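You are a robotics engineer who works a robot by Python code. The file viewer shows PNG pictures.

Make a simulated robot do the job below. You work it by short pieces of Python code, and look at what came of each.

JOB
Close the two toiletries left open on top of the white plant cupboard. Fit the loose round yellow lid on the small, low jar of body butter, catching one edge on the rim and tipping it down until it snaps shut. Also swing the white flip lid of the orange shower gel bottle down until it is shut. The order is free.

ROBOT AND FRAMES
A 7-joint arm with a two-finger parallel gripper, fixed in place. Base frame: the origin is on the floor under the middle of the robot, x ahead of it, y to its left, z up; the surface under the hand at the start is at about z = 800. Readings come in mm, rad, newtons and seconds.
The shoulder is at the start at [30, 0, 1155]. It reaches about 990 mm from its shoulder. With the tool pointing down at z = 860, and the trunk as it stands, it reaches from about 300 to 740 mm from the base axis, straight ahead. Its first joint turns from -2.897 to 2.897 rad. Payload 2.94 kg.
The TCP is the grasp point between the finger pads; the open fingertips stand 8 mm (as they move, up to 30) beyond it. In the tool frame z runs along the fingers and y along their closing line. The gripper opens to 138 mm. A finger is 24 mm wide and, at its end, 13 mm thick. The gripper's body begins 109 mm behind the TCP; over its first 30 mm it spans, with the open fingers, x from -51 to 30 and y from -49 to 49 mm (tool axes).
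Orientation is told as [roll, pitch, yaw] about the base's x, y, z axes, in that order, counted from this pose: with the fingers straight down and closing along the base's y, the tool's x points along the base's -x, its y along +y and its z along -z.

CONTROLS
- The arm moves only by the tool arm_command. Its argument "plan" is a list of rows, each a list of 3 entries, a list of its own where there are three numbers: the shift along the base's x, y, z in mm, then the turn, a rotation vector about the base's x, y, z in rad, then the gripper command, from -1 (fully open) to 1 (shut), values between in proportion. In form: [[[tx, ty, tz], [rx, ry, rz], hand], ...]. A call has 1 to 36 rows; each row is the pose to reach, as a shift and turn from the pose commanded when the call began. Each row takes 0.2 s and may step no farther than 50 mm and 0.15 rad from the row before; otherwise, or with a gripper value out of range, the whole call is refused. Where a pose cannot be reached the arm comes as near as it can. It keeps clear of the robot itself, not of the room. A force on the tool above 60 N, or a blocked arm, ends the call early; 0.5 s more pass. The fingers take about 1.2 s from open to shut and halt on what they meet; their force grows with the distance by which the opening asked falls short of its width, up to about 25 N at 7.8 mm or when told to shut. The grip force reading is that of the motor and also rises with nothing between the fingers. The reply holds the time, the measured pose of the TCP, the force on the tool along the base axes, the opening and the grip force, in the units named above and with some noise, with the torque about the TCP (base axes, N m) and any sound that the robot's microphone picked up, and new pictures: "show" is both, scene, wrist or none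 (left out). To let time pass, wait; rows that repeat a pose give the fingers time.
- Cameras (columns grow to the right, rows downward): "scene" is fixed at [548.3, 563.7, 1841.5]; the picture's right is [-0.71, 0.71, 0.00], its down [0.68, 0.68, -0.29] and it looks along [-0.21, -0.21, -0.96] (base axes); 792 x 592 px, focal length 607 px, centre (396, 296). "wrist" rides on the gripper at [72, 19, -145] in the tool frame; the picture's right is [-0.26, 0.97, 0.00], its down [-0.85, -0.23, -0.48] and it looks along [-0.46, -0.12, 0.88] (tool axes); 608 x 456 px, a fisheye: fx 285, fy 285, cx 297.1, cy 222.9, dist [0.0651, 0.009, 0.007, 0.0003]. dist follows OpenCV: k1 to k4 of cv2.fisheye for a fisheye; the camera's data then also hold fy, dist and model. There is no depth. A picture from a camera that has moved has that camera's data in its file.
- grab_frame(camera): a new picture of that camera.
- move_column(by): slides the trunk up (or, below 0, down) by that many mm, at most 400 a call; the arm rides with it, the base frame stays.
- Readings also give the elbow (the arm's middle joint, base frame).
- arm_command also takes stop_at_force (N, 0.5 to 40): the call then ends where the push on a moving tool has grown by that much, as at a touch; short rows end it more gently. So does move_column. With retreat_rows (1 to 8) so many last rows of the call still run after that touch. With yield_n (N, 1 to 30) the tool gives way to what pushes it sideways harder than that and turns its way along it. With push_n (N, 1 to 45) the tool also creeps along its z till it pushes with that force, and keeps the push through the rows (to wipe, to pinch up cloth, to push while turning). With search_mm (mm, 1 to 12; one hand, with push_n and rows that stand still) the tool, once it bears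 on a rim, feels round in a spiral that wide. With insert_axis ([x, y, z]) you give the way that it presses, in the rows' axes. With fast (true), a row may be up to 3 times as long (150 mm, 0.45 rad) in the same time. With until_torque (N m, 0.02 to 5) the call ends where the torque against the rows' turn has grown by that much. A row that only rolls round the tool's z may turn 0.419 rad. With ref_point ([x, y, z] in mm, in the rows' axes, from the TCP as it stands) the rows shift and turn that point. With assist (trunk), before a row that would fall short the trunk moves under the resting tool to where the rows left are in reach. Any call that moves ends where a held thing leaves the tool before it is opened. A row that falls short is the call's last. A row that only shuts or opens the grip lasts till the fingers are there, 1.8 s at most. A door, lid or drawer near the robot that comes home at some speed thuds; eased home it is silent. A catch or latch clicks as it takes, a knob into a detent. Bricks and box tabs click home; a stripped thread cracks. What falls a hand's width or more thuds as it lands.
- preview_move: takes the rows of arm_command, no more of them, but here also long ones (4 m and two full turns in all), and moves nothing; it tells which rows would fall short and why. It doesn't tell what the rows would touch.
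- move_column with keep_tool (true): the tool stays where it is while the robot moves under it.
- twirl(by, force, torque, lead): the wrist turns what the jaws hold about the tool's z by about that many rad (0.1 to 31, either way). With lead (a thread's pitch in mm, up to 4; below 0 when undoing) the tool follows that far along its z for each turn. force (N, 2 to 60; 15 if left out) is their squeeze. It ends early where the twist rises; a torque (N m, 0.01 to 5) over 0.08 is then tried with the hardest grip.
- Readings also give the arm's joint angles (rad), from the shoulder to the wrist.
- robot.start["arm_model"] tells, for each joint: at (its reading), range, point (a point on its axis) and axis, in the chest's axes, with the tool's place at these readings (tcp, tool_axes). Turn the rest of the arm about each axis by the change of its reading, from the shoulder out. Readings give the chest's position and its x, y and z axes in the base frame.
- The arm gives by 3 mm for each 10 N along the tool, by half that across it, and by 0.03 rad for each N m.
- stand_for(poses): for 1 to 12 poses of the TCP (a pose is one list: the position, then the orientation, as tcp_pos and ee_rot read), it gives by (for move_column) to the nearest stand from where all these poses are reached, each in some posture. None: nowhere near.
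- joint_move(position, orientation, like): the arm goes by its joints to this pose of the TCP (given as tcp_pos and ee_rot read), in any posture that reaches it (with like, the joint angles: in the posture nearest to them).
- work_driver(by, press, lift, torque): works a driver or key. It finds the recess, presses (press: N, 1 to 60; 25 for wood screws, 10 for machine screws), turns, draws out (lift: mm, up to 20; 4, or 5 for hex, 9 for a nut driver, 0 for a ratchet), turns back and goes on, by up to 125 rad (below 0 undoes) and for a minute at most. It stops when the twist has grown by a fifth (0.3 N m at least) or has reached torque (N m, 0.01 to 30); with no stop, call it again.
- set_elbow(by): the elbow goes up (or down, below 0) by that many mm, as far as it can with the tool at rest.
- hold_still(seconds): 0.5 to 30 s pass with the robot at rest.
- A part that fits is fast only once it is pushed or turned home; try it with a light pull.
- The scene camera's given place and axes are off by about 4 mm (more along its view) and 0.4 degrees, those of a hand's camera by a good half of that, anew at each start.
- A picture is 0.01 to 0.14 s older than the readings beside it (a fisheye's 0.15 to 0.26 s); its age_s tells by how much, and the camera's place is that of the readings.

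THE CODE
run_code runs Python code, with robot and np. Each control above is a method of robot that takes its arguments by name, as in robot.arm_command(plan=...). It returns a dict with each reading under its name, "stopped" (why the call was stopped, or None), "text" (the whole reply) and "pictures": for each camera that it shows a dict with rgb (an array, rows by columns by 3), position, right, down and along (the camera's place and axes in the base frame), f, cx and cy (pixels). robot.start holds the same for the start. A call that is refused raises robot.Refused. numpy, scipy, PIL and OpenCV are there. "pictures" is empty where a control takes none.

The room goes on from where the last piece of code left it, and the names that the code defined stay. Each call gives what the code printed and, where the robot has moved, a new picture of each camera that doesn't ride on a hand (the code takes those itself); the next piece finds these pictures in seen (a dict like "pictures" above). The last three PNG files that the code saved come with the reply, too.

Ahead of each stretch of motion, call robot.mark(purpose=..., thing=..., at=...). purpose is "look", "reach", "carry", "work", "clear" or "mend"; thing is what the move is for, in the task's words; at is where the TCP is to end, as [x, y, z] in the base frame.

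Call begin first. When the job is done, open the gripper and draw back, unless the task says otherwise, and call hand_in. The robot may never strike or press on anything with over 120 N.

Request:
begin()

```text
The code runs in /workdir/runs/start0.
time_s: 0.0
tcp_pos: [438.0, 233.6, 1223.9]
ee_rot: [0.0, 0.0, 0.0]
ft_force: [-0.1, -0.5, -0.6]
wrist_torque: [0.02, 0.01, -0.03]
finger_gap: 138.0
finger_force: 0.0
joint angles: [-0.593, 0.239, -0.093, 1.429, 0.023, 1.473, 0.503]
elbow: [127.9, 64.0, 1494.9]
trunk travel left (down, up): [-375.0, 79.0]
chest position: [-0.2, 0.4, 1154.7]
chest axes: [[1.0, 0.0, 0.0], [0.0, 1.0, 0.0], [0.0, 0.0, 1.0]]
at 0 s; pictures: scene
```

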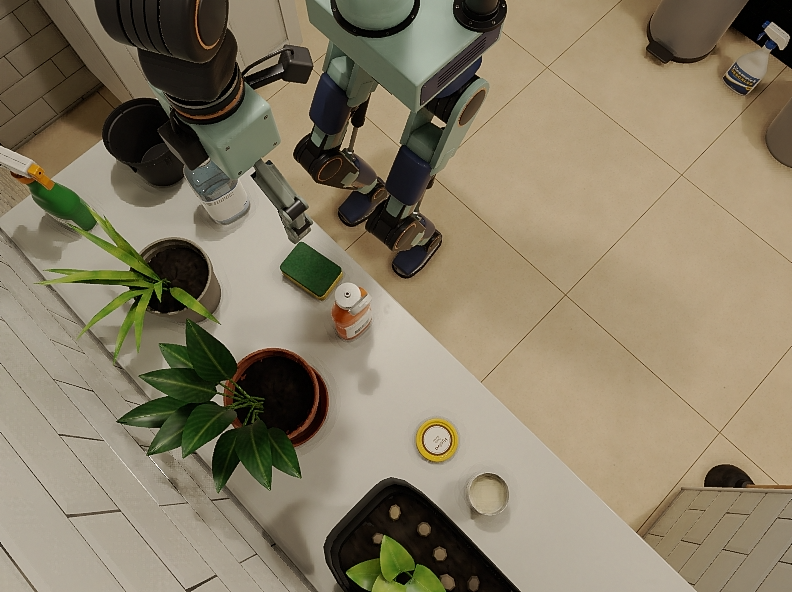

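```python
from PIL import Image
import cv2, json
print(robot.start.keys())
print({k:v for k,v in robot.start.items() if k not in ('pictures',)})
S=robot.start['pictures']['scene']
print({k:v for k,v in S.items() if k!='rgb'})
def crop(p,box,sc,name):
    im=Image.fromarray(p['rgb']).crop(box); im=im.resize((im.width*sc,im.height*sc),Image.BICUBIC); im.save(name)
crop(S,(310,260,400,360),9,'a.png')
crop(S,(400,400,530,530),7,'b.png')
r=robot.grab_frame(camera='wrist')
W=r['pictures']['wrist']
print({k:v for k,v in W.items() if k!='rgb'})
crop(W,(0,0,608,456),2,'c.png')
```

```text
dict_keys(['stopped', 'text', 'time_s', 'tcp_pos', 'ee_rot', 'ft_force', 'wrist_torque', 'finger_gap', 'finger_force', 'joint angles', 'elbow', 'trunk travel left (down, up)', 'chest position', 'chest axes', 'pictures', 'arm_model'])
{'stopped': None, 'text': 'time_s: 0.0\ntcp_pos: [438.0, 233.6, 1223.9]\nee_rot: [0.0, 0.0, 0.0]\nft_force: [-0.1, -0.5, -0.6]\nwrist_torque: [0.02, 0.01, -0.03]\nfinger_gap: 138.0\nfinger_force: 0.0\njoint angles: [-0.593, 0.239, -0.093, 1.429, 0.023, 1.473, 0.503]\nelbow: [127.9, 64.0, 1494.9]\ntrunk travel left (down, up): [-375.0, 79.0]\nchest position: [-0.2, 0.4, 1154.7]\nchest axes: [[1.0, 0.0, 0.0], [0.0, 1.0, 0.0], [0.0, 0.0, 1.0]]', 'time_s': 0.0, 'tcp_pos': [438.0, 233.6, 1223.9], 'ee_rot': [0.0, 0.0, 0.0], 'ft_force': [-0.1, -0.5, -0.6], 'wrist_torque': [0.02, 0.01, -0.03], 'finger_gap': 138.0, 'finger_force': 0.0, 'joint angles': [-0.593, 0.239, -0.093, 1.429, 0.023, 1.473, 0.503], 'elbow': [127.9, 64.0, 1494.9], 'trunk travel left (down, up)': [-375.0, 79.0], 'chest position': [-0.2, 0.4, 1154.7], 'chest axes': [[1.0, 0.0, 0.0], [0.0, 1.0, 0.0], [0.0, 0.0, 1.0]], 'arm_model': {'at': [-0.59428, 0.23981, -0.0925, 1.43012, 0.02182, 1.47253, 0.50178], 'range':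 [[-2.86234, 2.86234], [-1.46608, 2.05949], [-2.56563, 2.56563], [0.03491, 2.56563], [-2.86234, 2.86234], [-2.00713, 2.00713], [-3.00197, 3.00197]], 'point': [[30.0, 0.0, -140.0], [30.0, 0.0, 0.0], [51.3, 14.4, 104.9], [130.1, 63.8, 341.6], [230.3, 119.7, 364.7], [437.9, 233.7, 341.3], [437.9, 233.7, 271.3]], 'axis': [[0.0, 0.0, -1.0], [-0.5598, 0.8286, 0.0], [0.1968, 0.133, 0.9714], [-0.4831, 0.8753, -0.0219], [0.8723, 0.4791, -0.098], [-0.4814, 0.8765, -0.0002], [0.0002, -0.0001, -1.0]], 'slides': [False, False, False, False, False, False, False], 'tcp': [438.0, 233.7, 69.3], 'tool_axes': [[-1.0, -0.0004, -0.0002], [-0.0004, 1.0, -0.0001], [0.0002, -0.0001, -1.0]]}}
{'position': array([ 548.3,  563.7, 1841.5]), 'right': array([-0.7078,  0.7064,  0.    ]), 'down': array([ 0.675 ,  0.6763, -0.295 ]), 'along': array([-0.2084, -0.2088, -0.9555]), 'f': 606.6, 'cx': 396.0, 'cy': 296.0, 'age_s': 0.133}
{'position': array([ 367. ,  253.7, 1369.4]), 'right': array([2.623e-01, 9.650e-01, 4.000e-04]), 'down': array([ 0.8489, -0.231 ,  0.4754]), 'along': array([ 0.4589, -0.1243, -0.8798]), 'f': 285.0, 'cx': 297.1, 'cy': 222.9, 'fy': 285.0, 'dist': array([0.0651, 0.009 , 0.007 , 0.0003]), 'model': 'fisheye', 'age_s': 0.224}
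at 0 s; pictures: a.png, b.png, c.png
```

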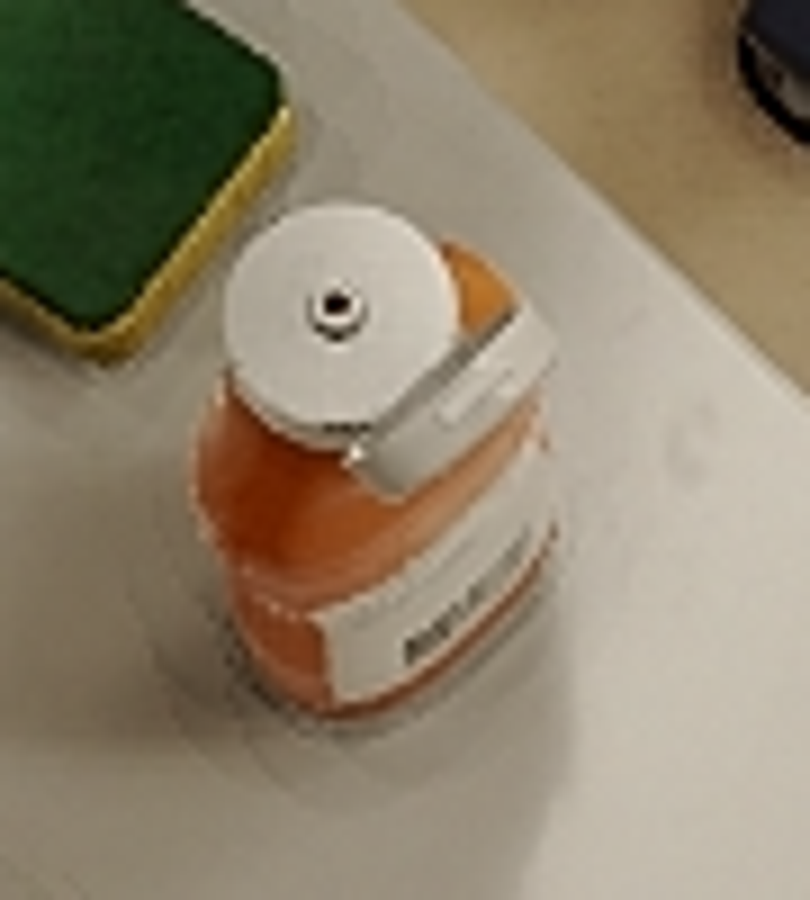

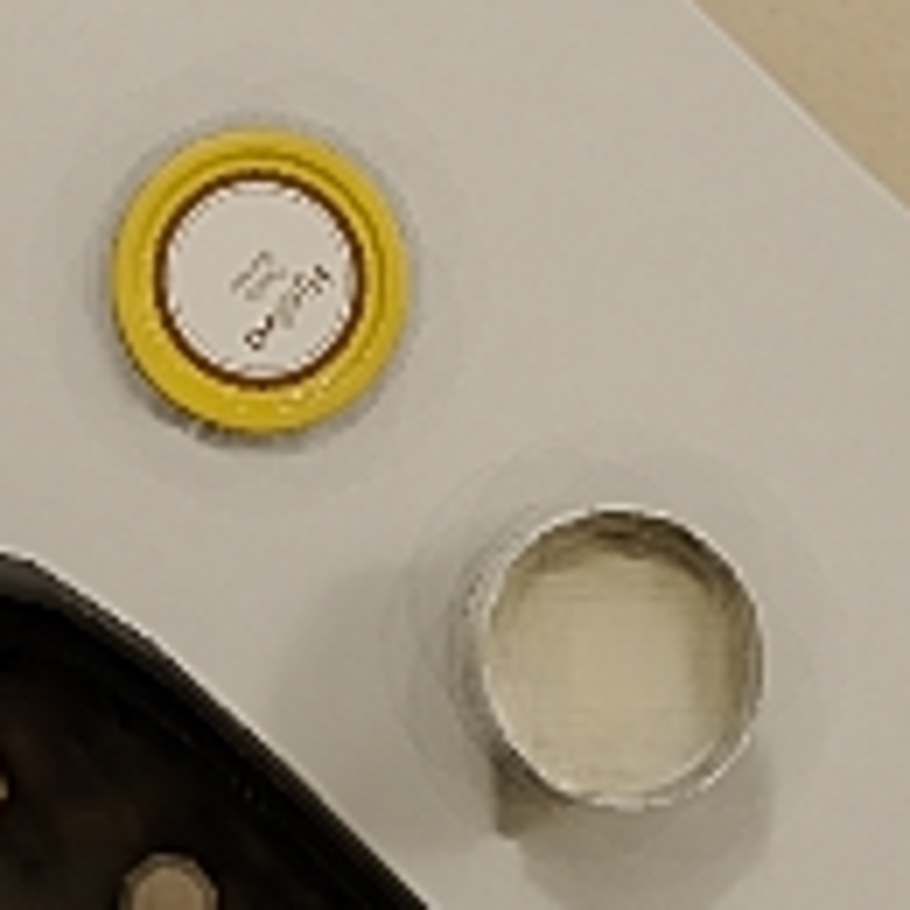

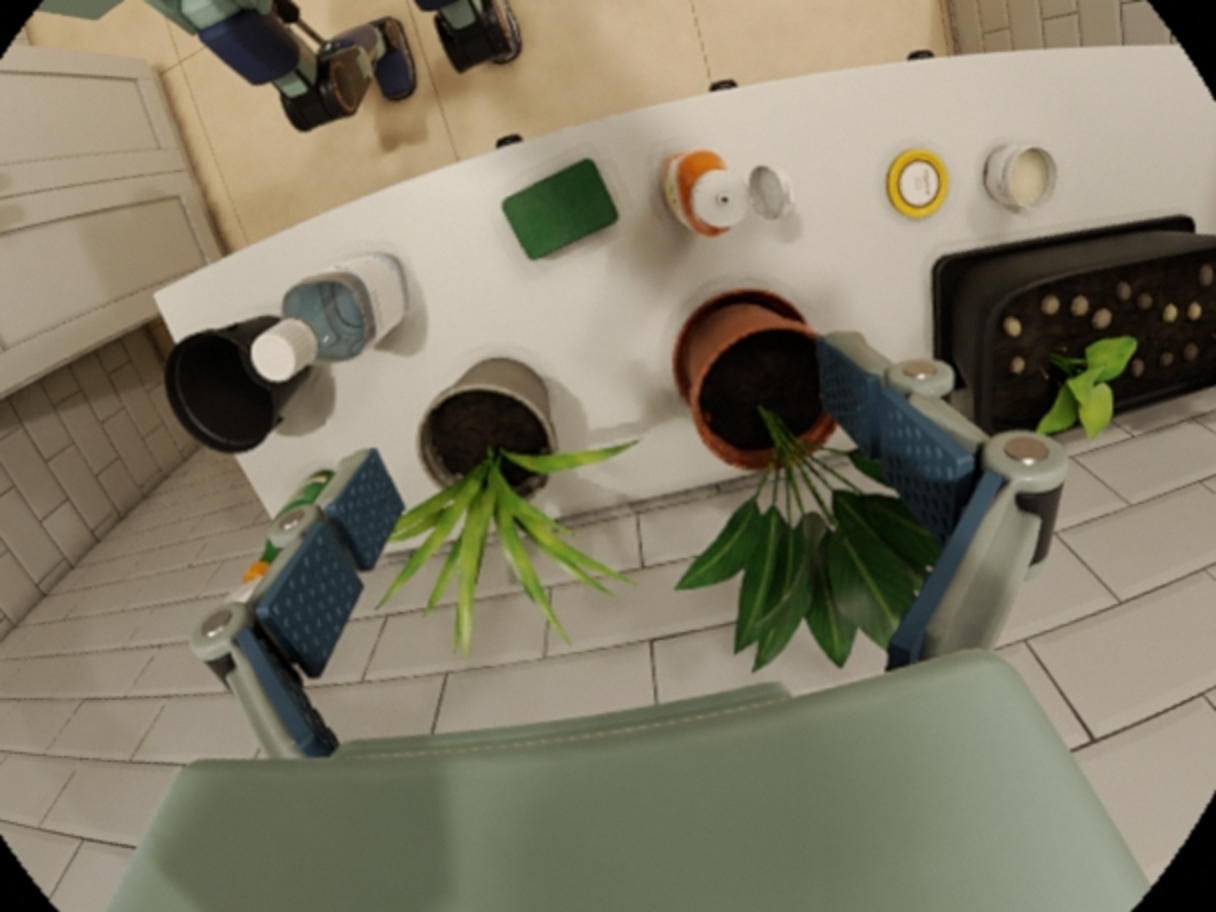

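```python
def avg(cam,n=6):
    ps=[robot.grab_frame(camera=cam)['pictures'][cam] for i in range(n)]
    p=dict(ps[-1]); p['rgb']=np.clip(np.mean([q['rgb'].astype(float) for q in ps],0),0,255).astype(np.uint8)
    for k in ('position','right','down','along'): p[k]=np.mean([q[k] for q in ps],0)
    return p
def ray(p,u,v):
    x=(u-p['cx'])/p['f']; y=(v-p['cy'])/p.get('fy',p['f'])
    if p.get('model')=='fisheye':
        td=np.hypot(x,y); k=p['dist']; t=td
        for i in range(20):
            t=td/(1+k[0]*t**2+k[1]*t**4+k[2]*t**6+k[3]*t**8)
        d=np.array([np.sin(t)*x/td,np.sin(t)*y/td,np.cos(t)])
    else: d=np.array([x,y,1.])
    d=d[0]*p['right']+d[1]*p['down']+d[2]*p['along']
    return d/np.linalg.norm(d)
def proj(p,P):
    P=np.atleast_2d(np.array(P,float))-p['position']
    x=P@p['right'];y=P@p['down'];z=P@p['along']
    if p.get('model')=='fisheye':
        r=np.hypot(x,y); t=np.arctan2(r,z); k=p['dist']
        td=t*(1+k[0]*t**2+k[1]*t**4+k[2]*t**6+k[3]*t**8)
        return np.stack([p['cx']+p['f']*td*x/r,p['cy']+p['fy']*td*y/r],1)
    return np.stack([p['cx']+p['f']*x/z,p['cy']+p['f']*y/z],1)
def onz(p,u,v,z):
    d=ray(p,u,v); return p['position']+d*(z-p['position'][2])/d[2]
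def tri(obs):
    A=np.zeros((3,3));b=np.zeros(3)
    for p,u,v in obs:
        d=ray(p,u,v);M=np.eye(3)-np.outer(d,d);A+=M;b+=M@p['position']
    X=np.linalg.solve(A,b)
    return X,[float(np.linalg.norm(np.cross(X-p['position'],ray(p,u,v)))) for p,u,v in obs]
S0=avg('scene',8);W0=avg('wrist',8)
crop(W0,(320,60,410,130),12,'a.png')
crop(W0,(430,60,540,120),10,'b.png')
crop(S0,(320,270,390,350),12,'c.png')
print(tri([(S0,310+336/9-.5,260+303/9-.5),(W0,723/2-.5,199/2-.5)]))
print(tri([(S0,400+259/7-.5,400+278/7-.5),(W0,918/2-.5,183/2-.5)]))
print(tri([(S0,400+622/7-.5,400+657/7-.5),(W0,1030/2-.5,177/2-.5)]))
```

```text
(array([410.96481977, 325.77992392, 996.62496985]), [0.93241604993001, 0.932416049930082])
(array([451.73179099, 561.99478071, 819.68041225]), [0.6379485924690107, 0.6379485924690933])
(array([457.16390568, 675.6005074 , 851.87054081]), [0.2781345154645923, 0.2781345154644926])
at 0 s; pictures: a.png, b.png, c.png
```

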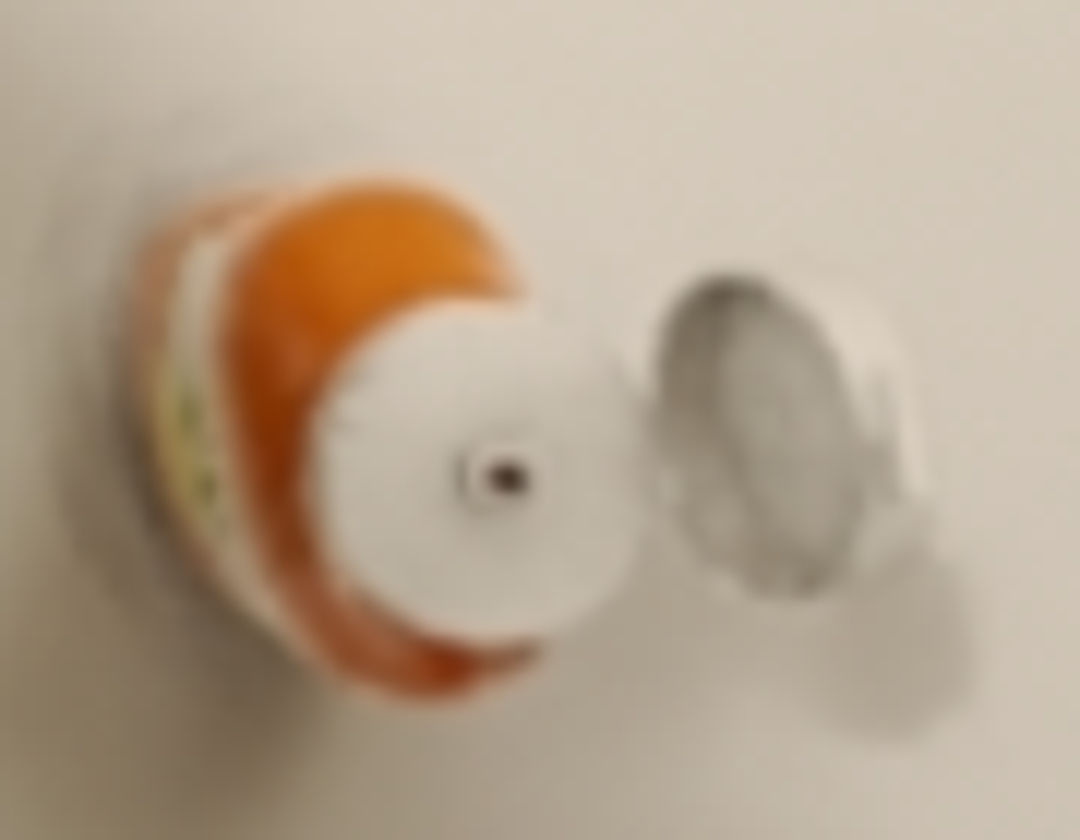

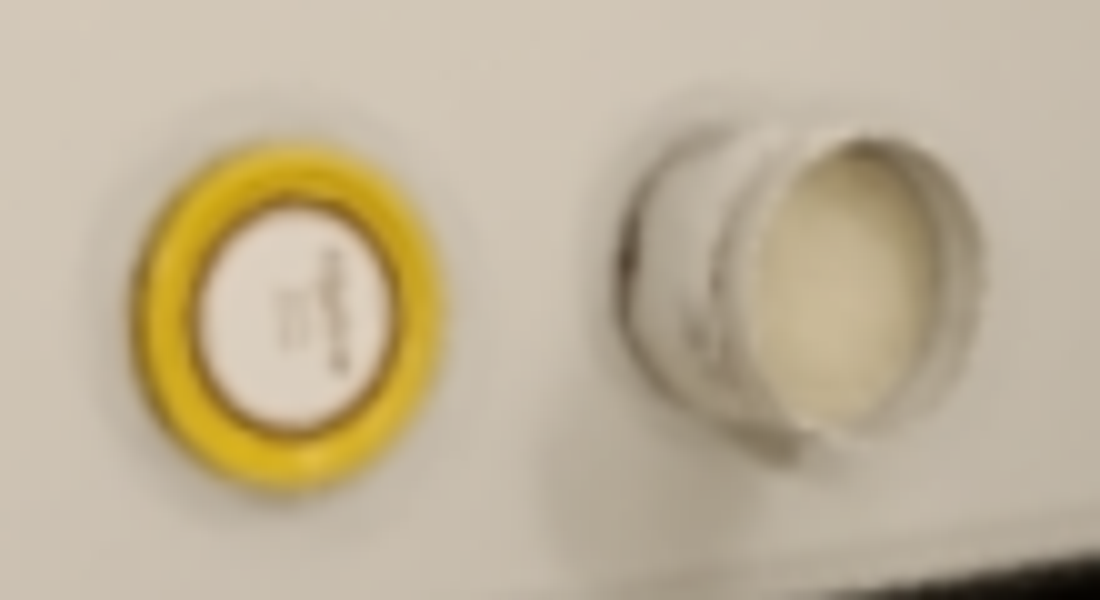

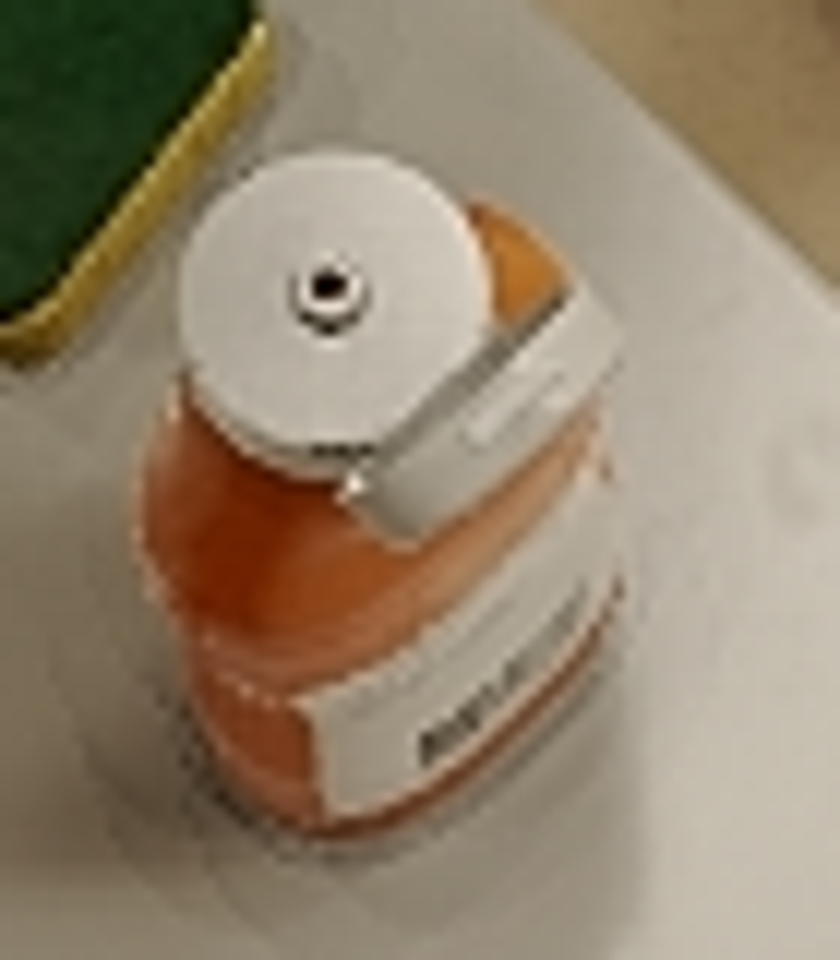

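```python
np.set_printoptions(precision=1,suppress=True)
def cp(box,sc,u,v): return box[0]+u/sc-.5, box[1]+v/sc-.5
bS=(320,270);bW=(320,60)
for nm,(u,v) in dict(capL=(180,300),capR=(495,300),capT=(337,150),capB=(337,450),lidA=(345,490),lidB=(570,290),lidC=(400,548),lidD=(625,345),tab=(515,408)).items():
    print(nm,[onz(S0,*cp(bS,12,u,v),z) for z in (993,1012,1031)])
print('tab',tri([(S0,*cp(bS,12,515,408)),(W0,*cp(bW,12,900,430))]))
print('spout',tri([(S0,*cp(bS,12,328,286)),(W0,*cp(bW,12,506,478))]))
print('lid', [onz(S0,*cp((400,400),7,u,v),812) for u,v in [(112,282),(410,282),(260,127),(260,435)]])
print('jar', [onz(S0,*cp((400,400),7,u,v),848) for u,v in [(478,657),(766,657),(622,505),(622,810)]])
print('tray', [[onz(S0,u,v,z) for z in (800,900)] for u,v in [(385,478),(405,481),(520,592)]])
print('trayW', [[onz(W0,u/2,v/2,z) for z in (800,900)] for u,v in [(940,260),(1190,218),(985,300),(1210,250)]])
print('edge',[onz(S0,u,v,800) for u,v in [(400,304),(520,421),(690,587)]],[onz(W0,u/2,v/2,800) for u,v in [(600,119),(830,71),(1000,53)]])
print('sponge',tri([(S0,*cp(bS,12,15,325)),(W0,619/2-.5,215/2-.5)]))
from scipy.spatial.transform import Rotation as Rot
def lean(az,a):
    return Rot.from_euler('z',az)*Rot.from_euler('y',-a)
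for P,az,a in [([440,545,835],55,20),([450,665,870],55,20),([450,665,870],55,25),([450,660,880],55,40),([450,665,870],45,25)]:
    R=lean(np.radians(az),np.radians(a))
    r=robot.preview_move(plan=[[list(np.array(P)-np.array(robot.start['tcp_pos'])),list(R.as_rotvec()),0]])
    print(P,az,a,r['text'])
```

```text
capL [array([425.4, 313. , 993. ]), array([ 428.1,  318.6, 1012. ]), array([ 430.9,  324.2, 1031. ])]
capR [array([398.2, 340.2, 993. ]), array([ 401.5,  345.2, 1012. ]), array([ 404.9,  350.2, 1031. ])]
capT [array([398.5, 312.6, 993. ]), array([ 401.9,  318.2, 1012. ]), array([ 405.2,  323.8, 1031. ])]
capB [array([425. , 340.4, 993. ]), array([ 427.7,  345.4, 1012. ]), array([ 430.5,  350.4, 1031. ])]
lidA [array([427.8, 344.7, 993. ]), array([ 430.5,  349.6, 1012. ]), array([ 433.2,  354.5, 1031. ])]
lidB [array([390.8, 345.7, 993. ]), array([ 394.3,  350.6, 1012. ]), array([ 397.8,  355.5, 1031. ])]
lidC [array([428.1, 354.7, 993. ]), array([ 430.8,  359.3, 1012. ]), array([ 433.5,  364. , 1031. ])]
lidD [array([390.9, 355.5, 993. ]), array([ 394.5,  360.2, 1012. ]), array([ 398. ,  364.8, 1031. ])]
tab [array([406. , 351.8, 993. ]), array([ 409.2,  356.5, 1012. ]), array([ 412.4,  361.3, 1031. ])]
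tab (array([ 411.2,  360.7, 1027.4]), [0.685506569874412, 0.6855065698744495])
spout (array([411.4, 326.3, 997.9]), [0.8922859156975277, 0.8922859156973937])
lid [array([476.9, 537.8, 812. ]), array([427. , 587.6, 812. ]), array([426.1, 537.5, 812. ]), array([477.2, 586.8, 812. ])]
jar [array([479.7, 653.3, 848. ]), array([434.4, 698.6, 848. ]), array([433.1, 654. , 848. ]), array([480.7, 697.6, 848. ])]
tray [[array([555.2, 545. , 800. ]), array([554.6, 546.8, 900. ])], [array([535.3, 571.6, 800. ]), array([536.6, 570.8, 900. ])], [array([525.8, 815.3, 800. ]), array([528. , 791.2, 900. ])]]
trayW [[array([541.7, 594.3, 800. ]), array([511. , 534.5, 900. ])], [array([544.7, 994.1, 800. ]), array([513.5, 864. , 900. ])], [array([598.6, 653.1, 800. ]), array([557.9, 583. , 900. ])], [array([ 593.1, 1044.2,  800. ]), array([553.4, 905.4, 900. ])]]
edge [array([326.7, 351.8, 800. ]), array([329. , 640.5, 800. ]), array([332.2, 998.5, 800. ])] [array([332.3, 269. , 800. ]), array([332.1, 495.8, 800. ]), array([333.3, 691.9, 800. ])]
sponge (array([421.6, 259.6, 852.8]), [3.1900633735304647, 3.190063373530559])
[440, 545, 835] 55 20 every row is in reach
[450, 665, 870] 55 20 every row is in reach
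[450, 665, 870] 55 25 every row is in reach
[450, 660, 880] 55 40 every row is in reach
[450, 665, 870] 45 25 every row is in reach
at 0 s; pictures: scene
```

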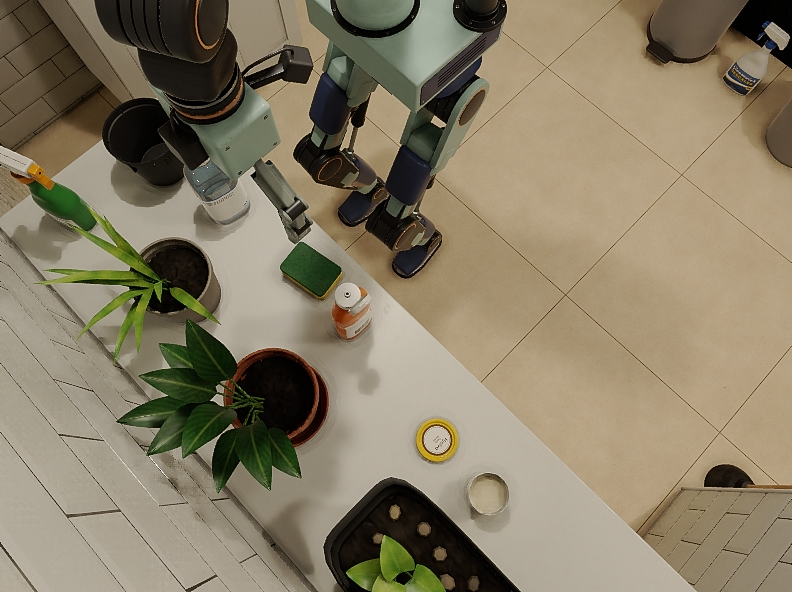

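```python
from scipy.spatial.transform import Slerp
cmdP=np.array(robot.start['tcp_pos'],float); cmdR=Rot.identity(); cmdG=-1.; last=None
def rows(poses):
    return [[[float(x) for x in np.array(P)-cmdP],[float(x) for x in (R*cmdR.inv()).as_rotvec()],float(g)] for P,R,g in poses]
def run(poses,quiet=False,**kw):
    global cmdP,cmdR,cmdG,last
    r=robot.arm_command(plan=rows(poses),**kw); last=r
    if r['stopped'] or kw.get('push_n') or kw.get('yield_n'):
        cmdP=np.array(r['tcp_pos'],float); cmdR=Rot.from_euler('xyz',r['ee_rot'])
    else:
        cmdP=np.array(poses[-1][0],float); cmdR=poses[-1][1]
    cmdG=poses[-1][2]
    if not quiet: print(r['text'])
    return r
def ease(n): 
    t=np.arange(1,n+1)/n; return 0.5*t+0.5*(3*t*t-2*t**3)
def line(P,R,g,n,P0=None,R0=None,e=True):
    P0=cmdP if P0 is None else np.array(P0,float); R0=cmdR if R0 is None else R0
    sl=Slerp([0,1],Rot.concatenate([R0,R]))
    ts=ease(n) if e else np.arange(1,n+1)/n
    return [(P0+(np.array(P)-P0)*t,sl(min(t,1.)),g) for t in ts]
def bez(ctrl,R,g,n,R0=None,rfrac=1.0):
    c=[cmdP]+[np.array(x,float) for x in ctrl]; R0=cmdR if R0 is None else R0
    def ev(t):
        q=list(c)
        while len(q)>1: q=[a*(1-t)+b*t for a,b in zip(q[:-1],q[1:])]
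        return q[0]
    tt=np.linspace(0,1,300); pts=np.array([ev(t) for t in tt]); s=np.r_[0,np.cumsum(np.linalg.norm(np.diff(pts,axis=0),axis=1))]
    sl=Slerp([0,1],Rot.concatenate([R0,R]))
    return [(ev(np.interp(u*s[-1],s,tt)),sl(min(u/rfrac,1.)),g) for u in ease(n)]
robot.mark(purpose='reach',thing='white flip lid of the orange shower gel bottle',at=[412,390,1080])
r=run(bez([(420,380,1160),(412,390,1080)],Rot.identity(),1,9))
W1=avg('wrist',6)
crop(W1,(0,0,608,456),2,'a.png')
print(proj(W1,[[411.4,326.3,997.9],[411,361,1027]]))
u,v=proj(W1,[[411.4,345,1005]])[0].astype(int)
b1=(u-60,v-50,u+60,v+50);print(b1)
crop(W1,b1,9,'b.png')
```

```text
time_s: 2.3
tcp_pos: [410.9, 389.7, 1079.5]
ee_rot: [0.0, -0.004, -0.001]
ft_force: [0.1, 0.2, -0.2]
wrist_torque: [0.01, -0.01, 0.02]
finger_gap: 0.0
finger_force: 17.6
joint angles: [-0.801, 0.517, -0.002, 1.436, 0.0, 1.187, 0.799]
elbow: [171.9, 148.4, 1449.8]
joints allow a turn about the tool's z of: [2.793, -4.363]
trunk travel left (down, up): [-375.0, 79.0]
chest position: [-0.3, 0.3, 1154.7]
chest axes: [[1.0, 0.0, 0.0002], [0.0, 1.0, 0.0002], [-0.0002, -0.0002, 1.0]]
[[226.7 189.8]
 [260.1 191.9]]
(np.int64(185), np.int64(137), np.int64(305), np.int64(237))
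at 2 s; pictures: scene, a.png, b.png
```

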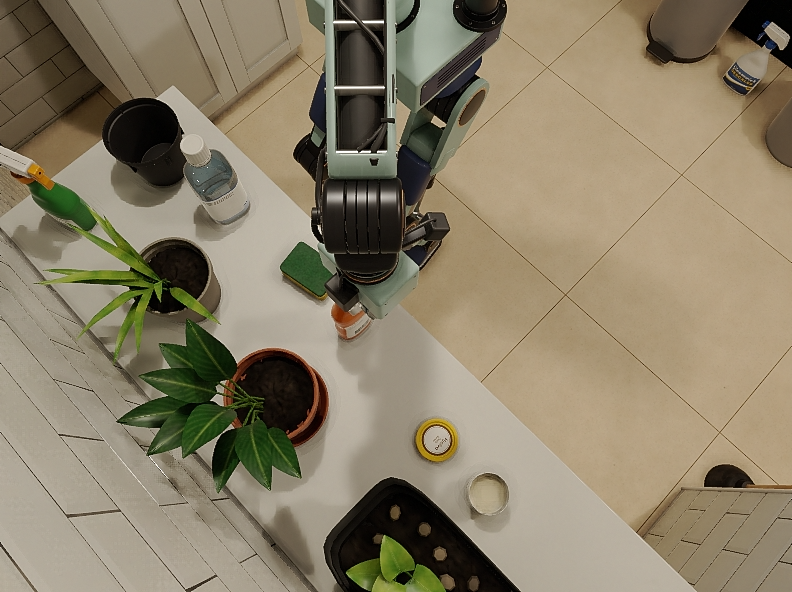

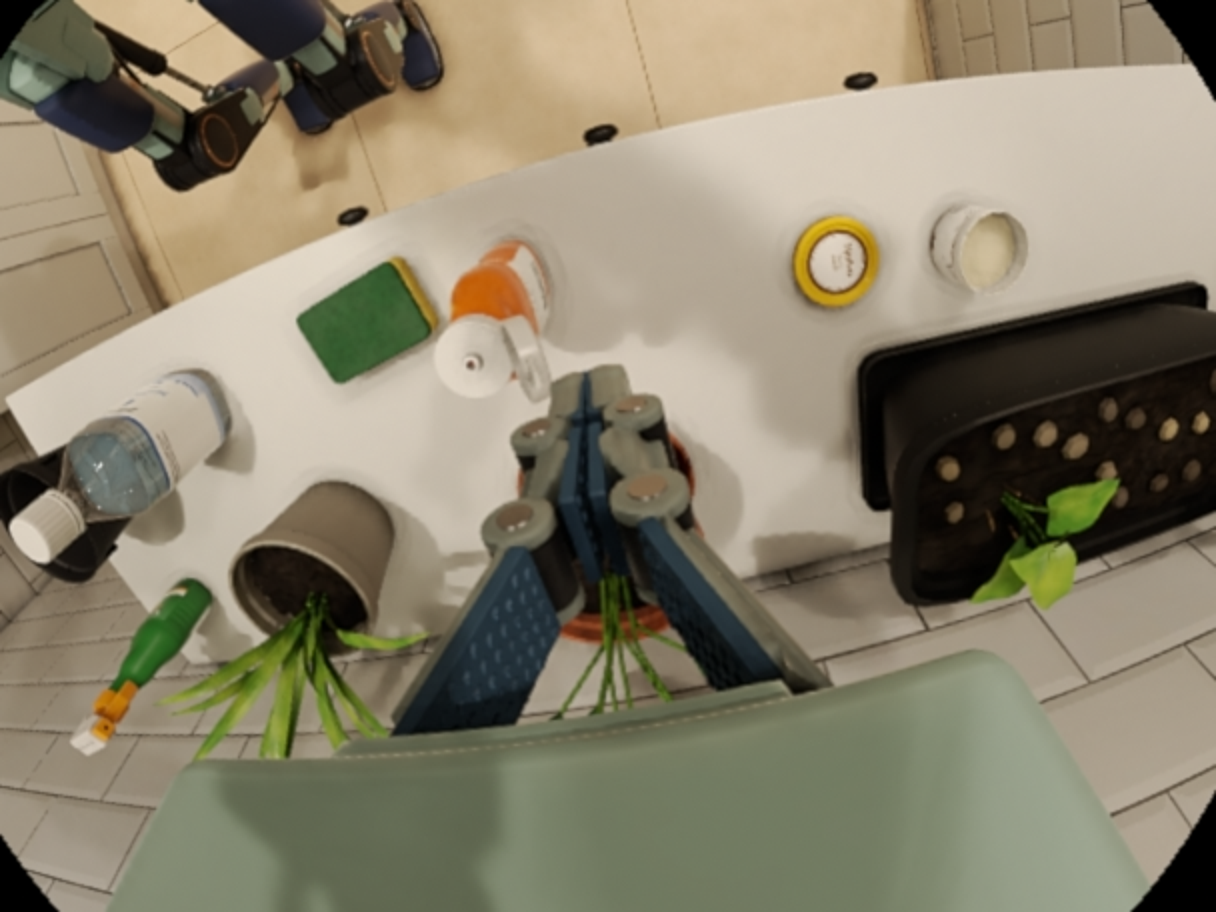

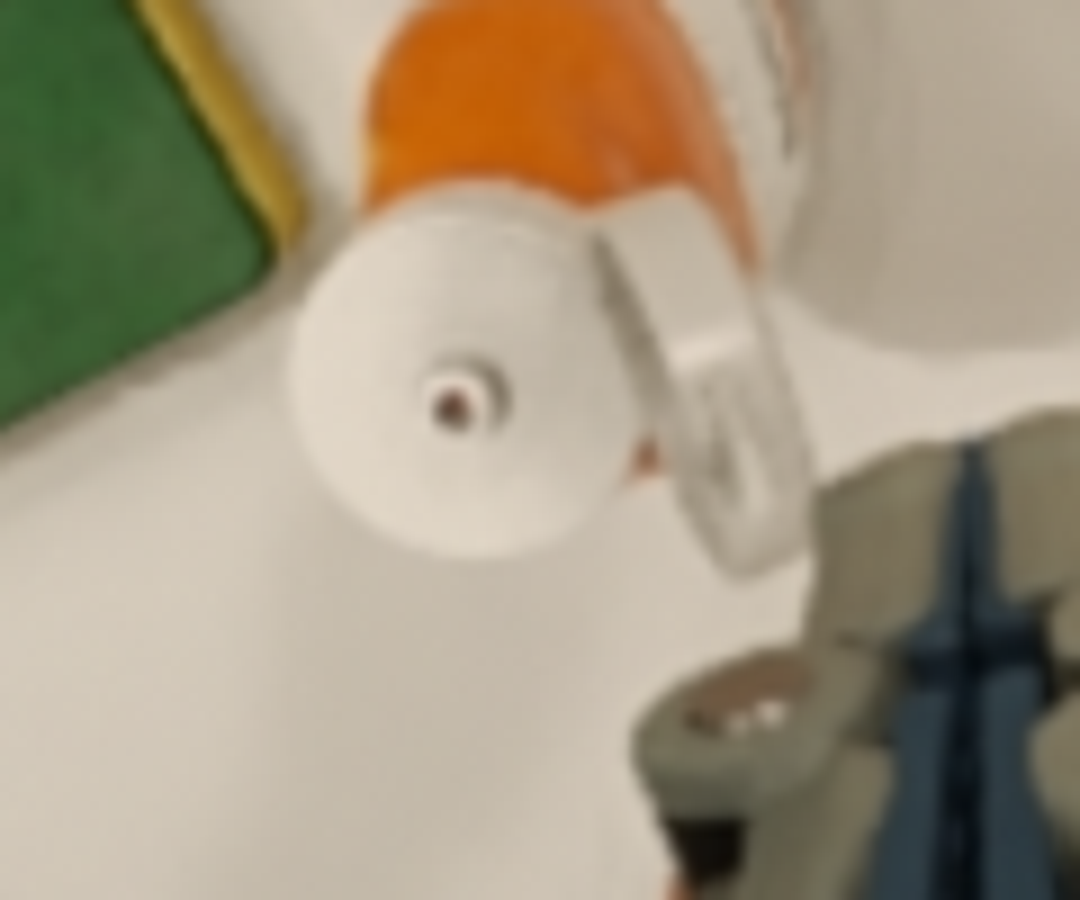

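```python
crop(W1,(385,90,525,165),8,'a.png')
crop(S0,(405,405,525,525),8,'b.png')
oS=(S0,*cp(bS,12,328,286));o0=(W0,*cp(bW,12,506,478));o1=(W1,*cp(b1,9,453,409))
print(tri([oS,o0]),tri([oS,o1]),tri([o0,o1]),tri([oS,o0,o1]),sep='\n')
print({k:v for k,v in W1.items() if k!='rgb'})
oS=(S0,400+259/7-.5,400+278/7-.5);o0=(W0,*cp((430,60),10,295,318));o1=(W1,838/2-.5,262/2-.5)
print(tri([oS,o0]),tri([oS,o1]),tri([o0,o1]),tri([oS,o0,o1]),sep='\n')
crop(W1,(255,170,345,270),10,'c.png')
```

```text
(array([411.4, 326.3, 997.9]), [0.8922859156975277, 0.8922859156973937])
(array([410.6, 326.8, 984.6]), [4.551338501208385, 4.551338501208426])
(array([412.3, 330.2, 979.8]), [0.4038708692146538, 0.40387086921446635])
(array([410.8, 328.1, 988. ]), [4.84431112789179, 1.1001892995791926, 4.4382937297192875])
{'position': array([ 339.8,  408.7, 1225.5]), 'right': array([0.3, 1. , 0. ]), 'down': array([ 0.8, -0.2,  0.5]), 'along': array([ 0.5, -0.1, -0.9]), 'f': 285.0, 'cx': 297.1, 'cy': 222.9, 'fy': 285.0, 'dist': array([0.1, 0. , 0. , 0. ]), 'model': 'fisheye', 'age_s': 0.22}
(array([452. , 561.9, 821.8]), [0.5065902560561905, 0.506590256056283])
(array([451.1, 563.1, 822.2]), [1.9317928822721644, 1.9317928822723096])
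(array([453.7, 570. , 807.8]), [0.02086980859113739, 0.020869808591058445])
(array([451.4, 563. , 821.2]), [1.6770030031667913, 0.5616311689079707, 2.2227129475903222])
at 2 s; pictures: a.png, b.png, c.png
```

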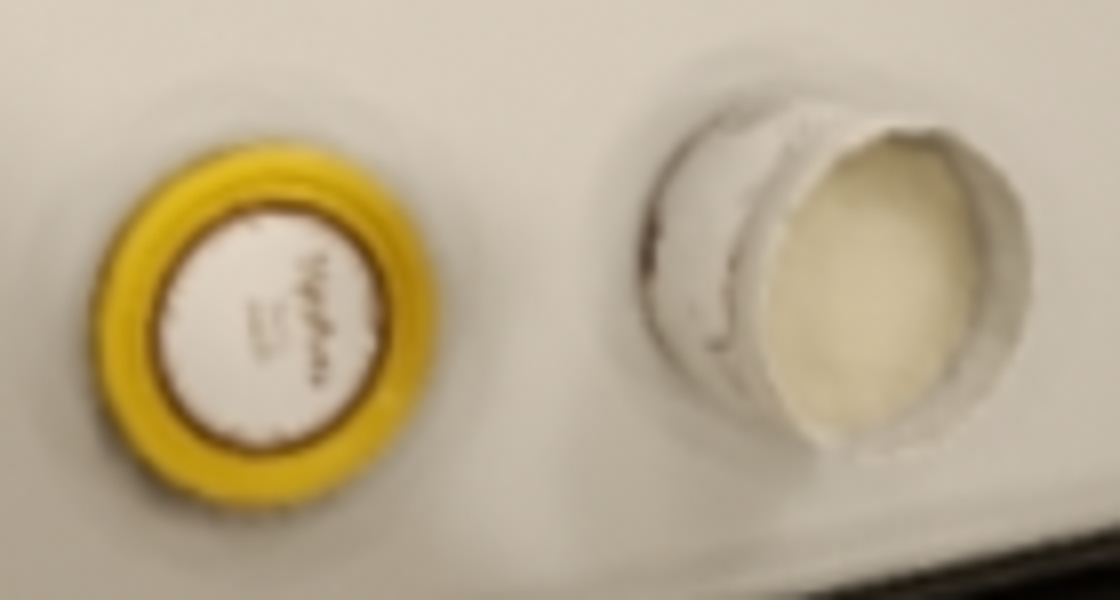

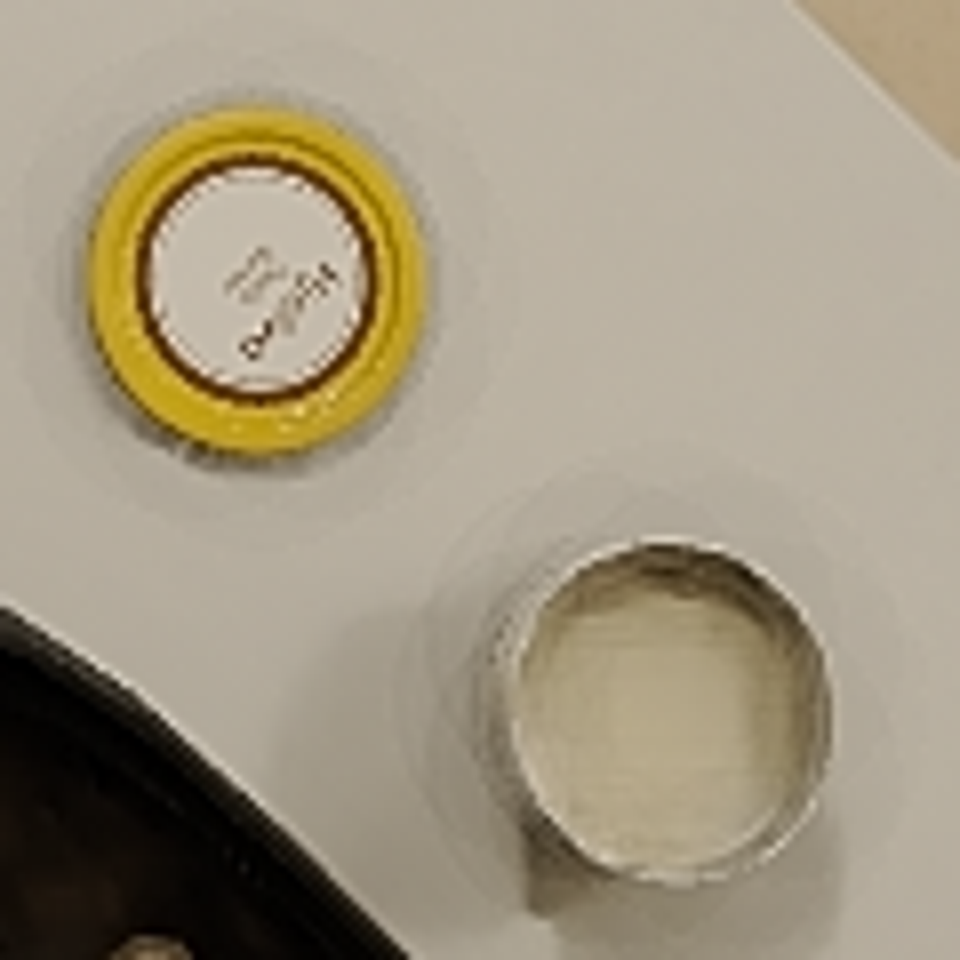

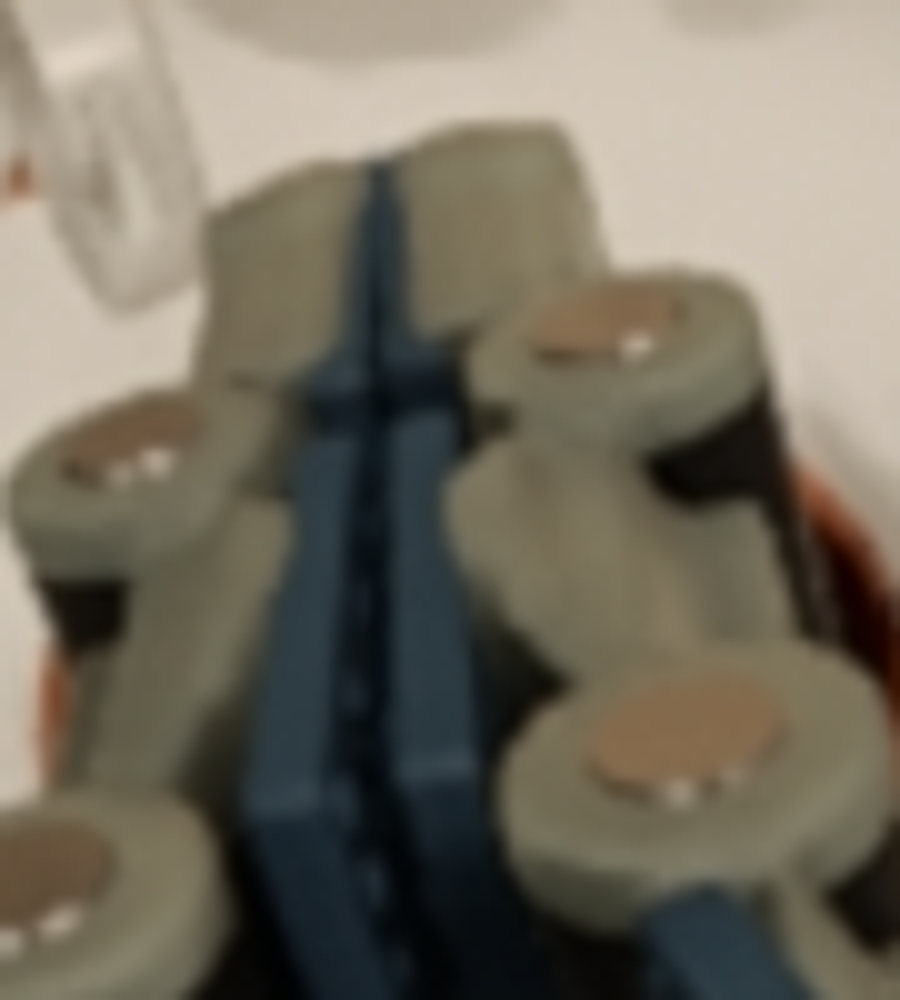

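```python
np.set_printoptions(precision=2,suppress=True)
T0=np.diag([-1.,1,-1])
def toolcam(p,r):
    Rm=Rot.from_euler('xyz',r['ee_rot']).as_matrix()@T0
    q=dict(p); q['position']=Rm.T@(p['position']-np.array(r['tcp_pos']))
    for k in ('right','down','along'): q[k]=Rm.T@p[k]
    return q
WT=toolcam(W1,r);print({k:v for k,v in WT.items() if k!='rgb'})
WT0=toolcam(W0,robot.start);print({k:v for k,v in WT0.items() if k!='rgb'})
for uv in [(378,160),(210,218),(560,122),(378,400),(355,700),(360,790)]:
    d=ray(WT,*cp((255,170),10,*uv)); 
    print(uv,[WT['position']+d*(x-WT['position'][0])/d[0] for x in (10,12)], 'y0:',WT['position']+d*(0-WT['position'][1])/d[1])
crop(S0,(260,220,360,320),9,'a.png')
def side(ims,name):
    h=max(i.height for i in ims); o=Image.new('RGB',(sum(i.width for i in ims),h)); x=0
    for i in ims: o.paste(i,(x,0)); x+=i.width
    o.save(name)
def cr(p,box,sc):
    im=Image.fromarray(p['rgb']).crop(box); return im.resize((im.width*sc,im.height*sc),Image.BICUBIC)
side([cr(W0,(240,65,320,145),9),cr(W1,(140,120,220,200),9)],'b.png')
side([cr(S0,(360,490,490,592),4),cr(W0,(490,120,608,200),4),cr(W1,(460,190,608,270),4)],'c.png')
```

```text
{'position': array([  70.53,   18.93, -146.28]), 'right': array([-0.26,  0.97, -0.  ]), 'down': array([-0.85, -0.23, -0.47]), 'along': array([-0.46, -0.12,  0.88]), 'f': 285.0, 'cx': 297.1, 'cy': 222.9, 'fy': 285.0, 'dist': array([0.07, 0.01, 0.01, 0.  ]), 'model': 'fisheye', 'age_s': 0.22}
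{'position': array([  71. ,   20.1, -145.5]), 'right': array([-0.26,  0.96, -0.  ]), 'down': array([-0.85, -0.23, -0.48]), 'along': array([-0.46, -0.12,  0.88]), 'f': 285.0, 'cx': 297.1, 'cy': 222.9, 'fy': 285.0, 'dist': array([0.07, 0.01, 0.01, 0.  ]), 'model': 'fisheye', 'age_s': 0.224}
(378, 160) [array([10.  , -0.3 , 20.88]), array([12.  ,  0.34, 15.36])] y0: [10.94  0.   18.28]
(210, 218) [array([ 10.  , -11.11,  18.3 ]), array([ 12.  , -10.12,  12.86])] y0: [ 32.39   0.   -42.57]
(560, 122) [array([10.  , 11.36, 19.46]), array([12.  , 11.61, 13.98])] y0: [-80.94   0.   268.45]
(378, 400) [array([ 10.  ,   0.19, -14.13]), array([ 12.  ,   0.81, -18.5 ])] y0: [  9.39   0.   -12.8 ]
(355, 700) [array([ 10.  ,  -0.43, -43.22]), array([ 12.  ,   0.21, -46.62])] y0: [ 11.35   0.   -45.51]
(360, 790) [array([ 10.  ,  -0.08, -50.29]), array([ 12.  ,   0.55, -53.46])] y0: [ 10.24   0.   -50.67]
at 2 s; pictures: a.png, b.png, c.png
```

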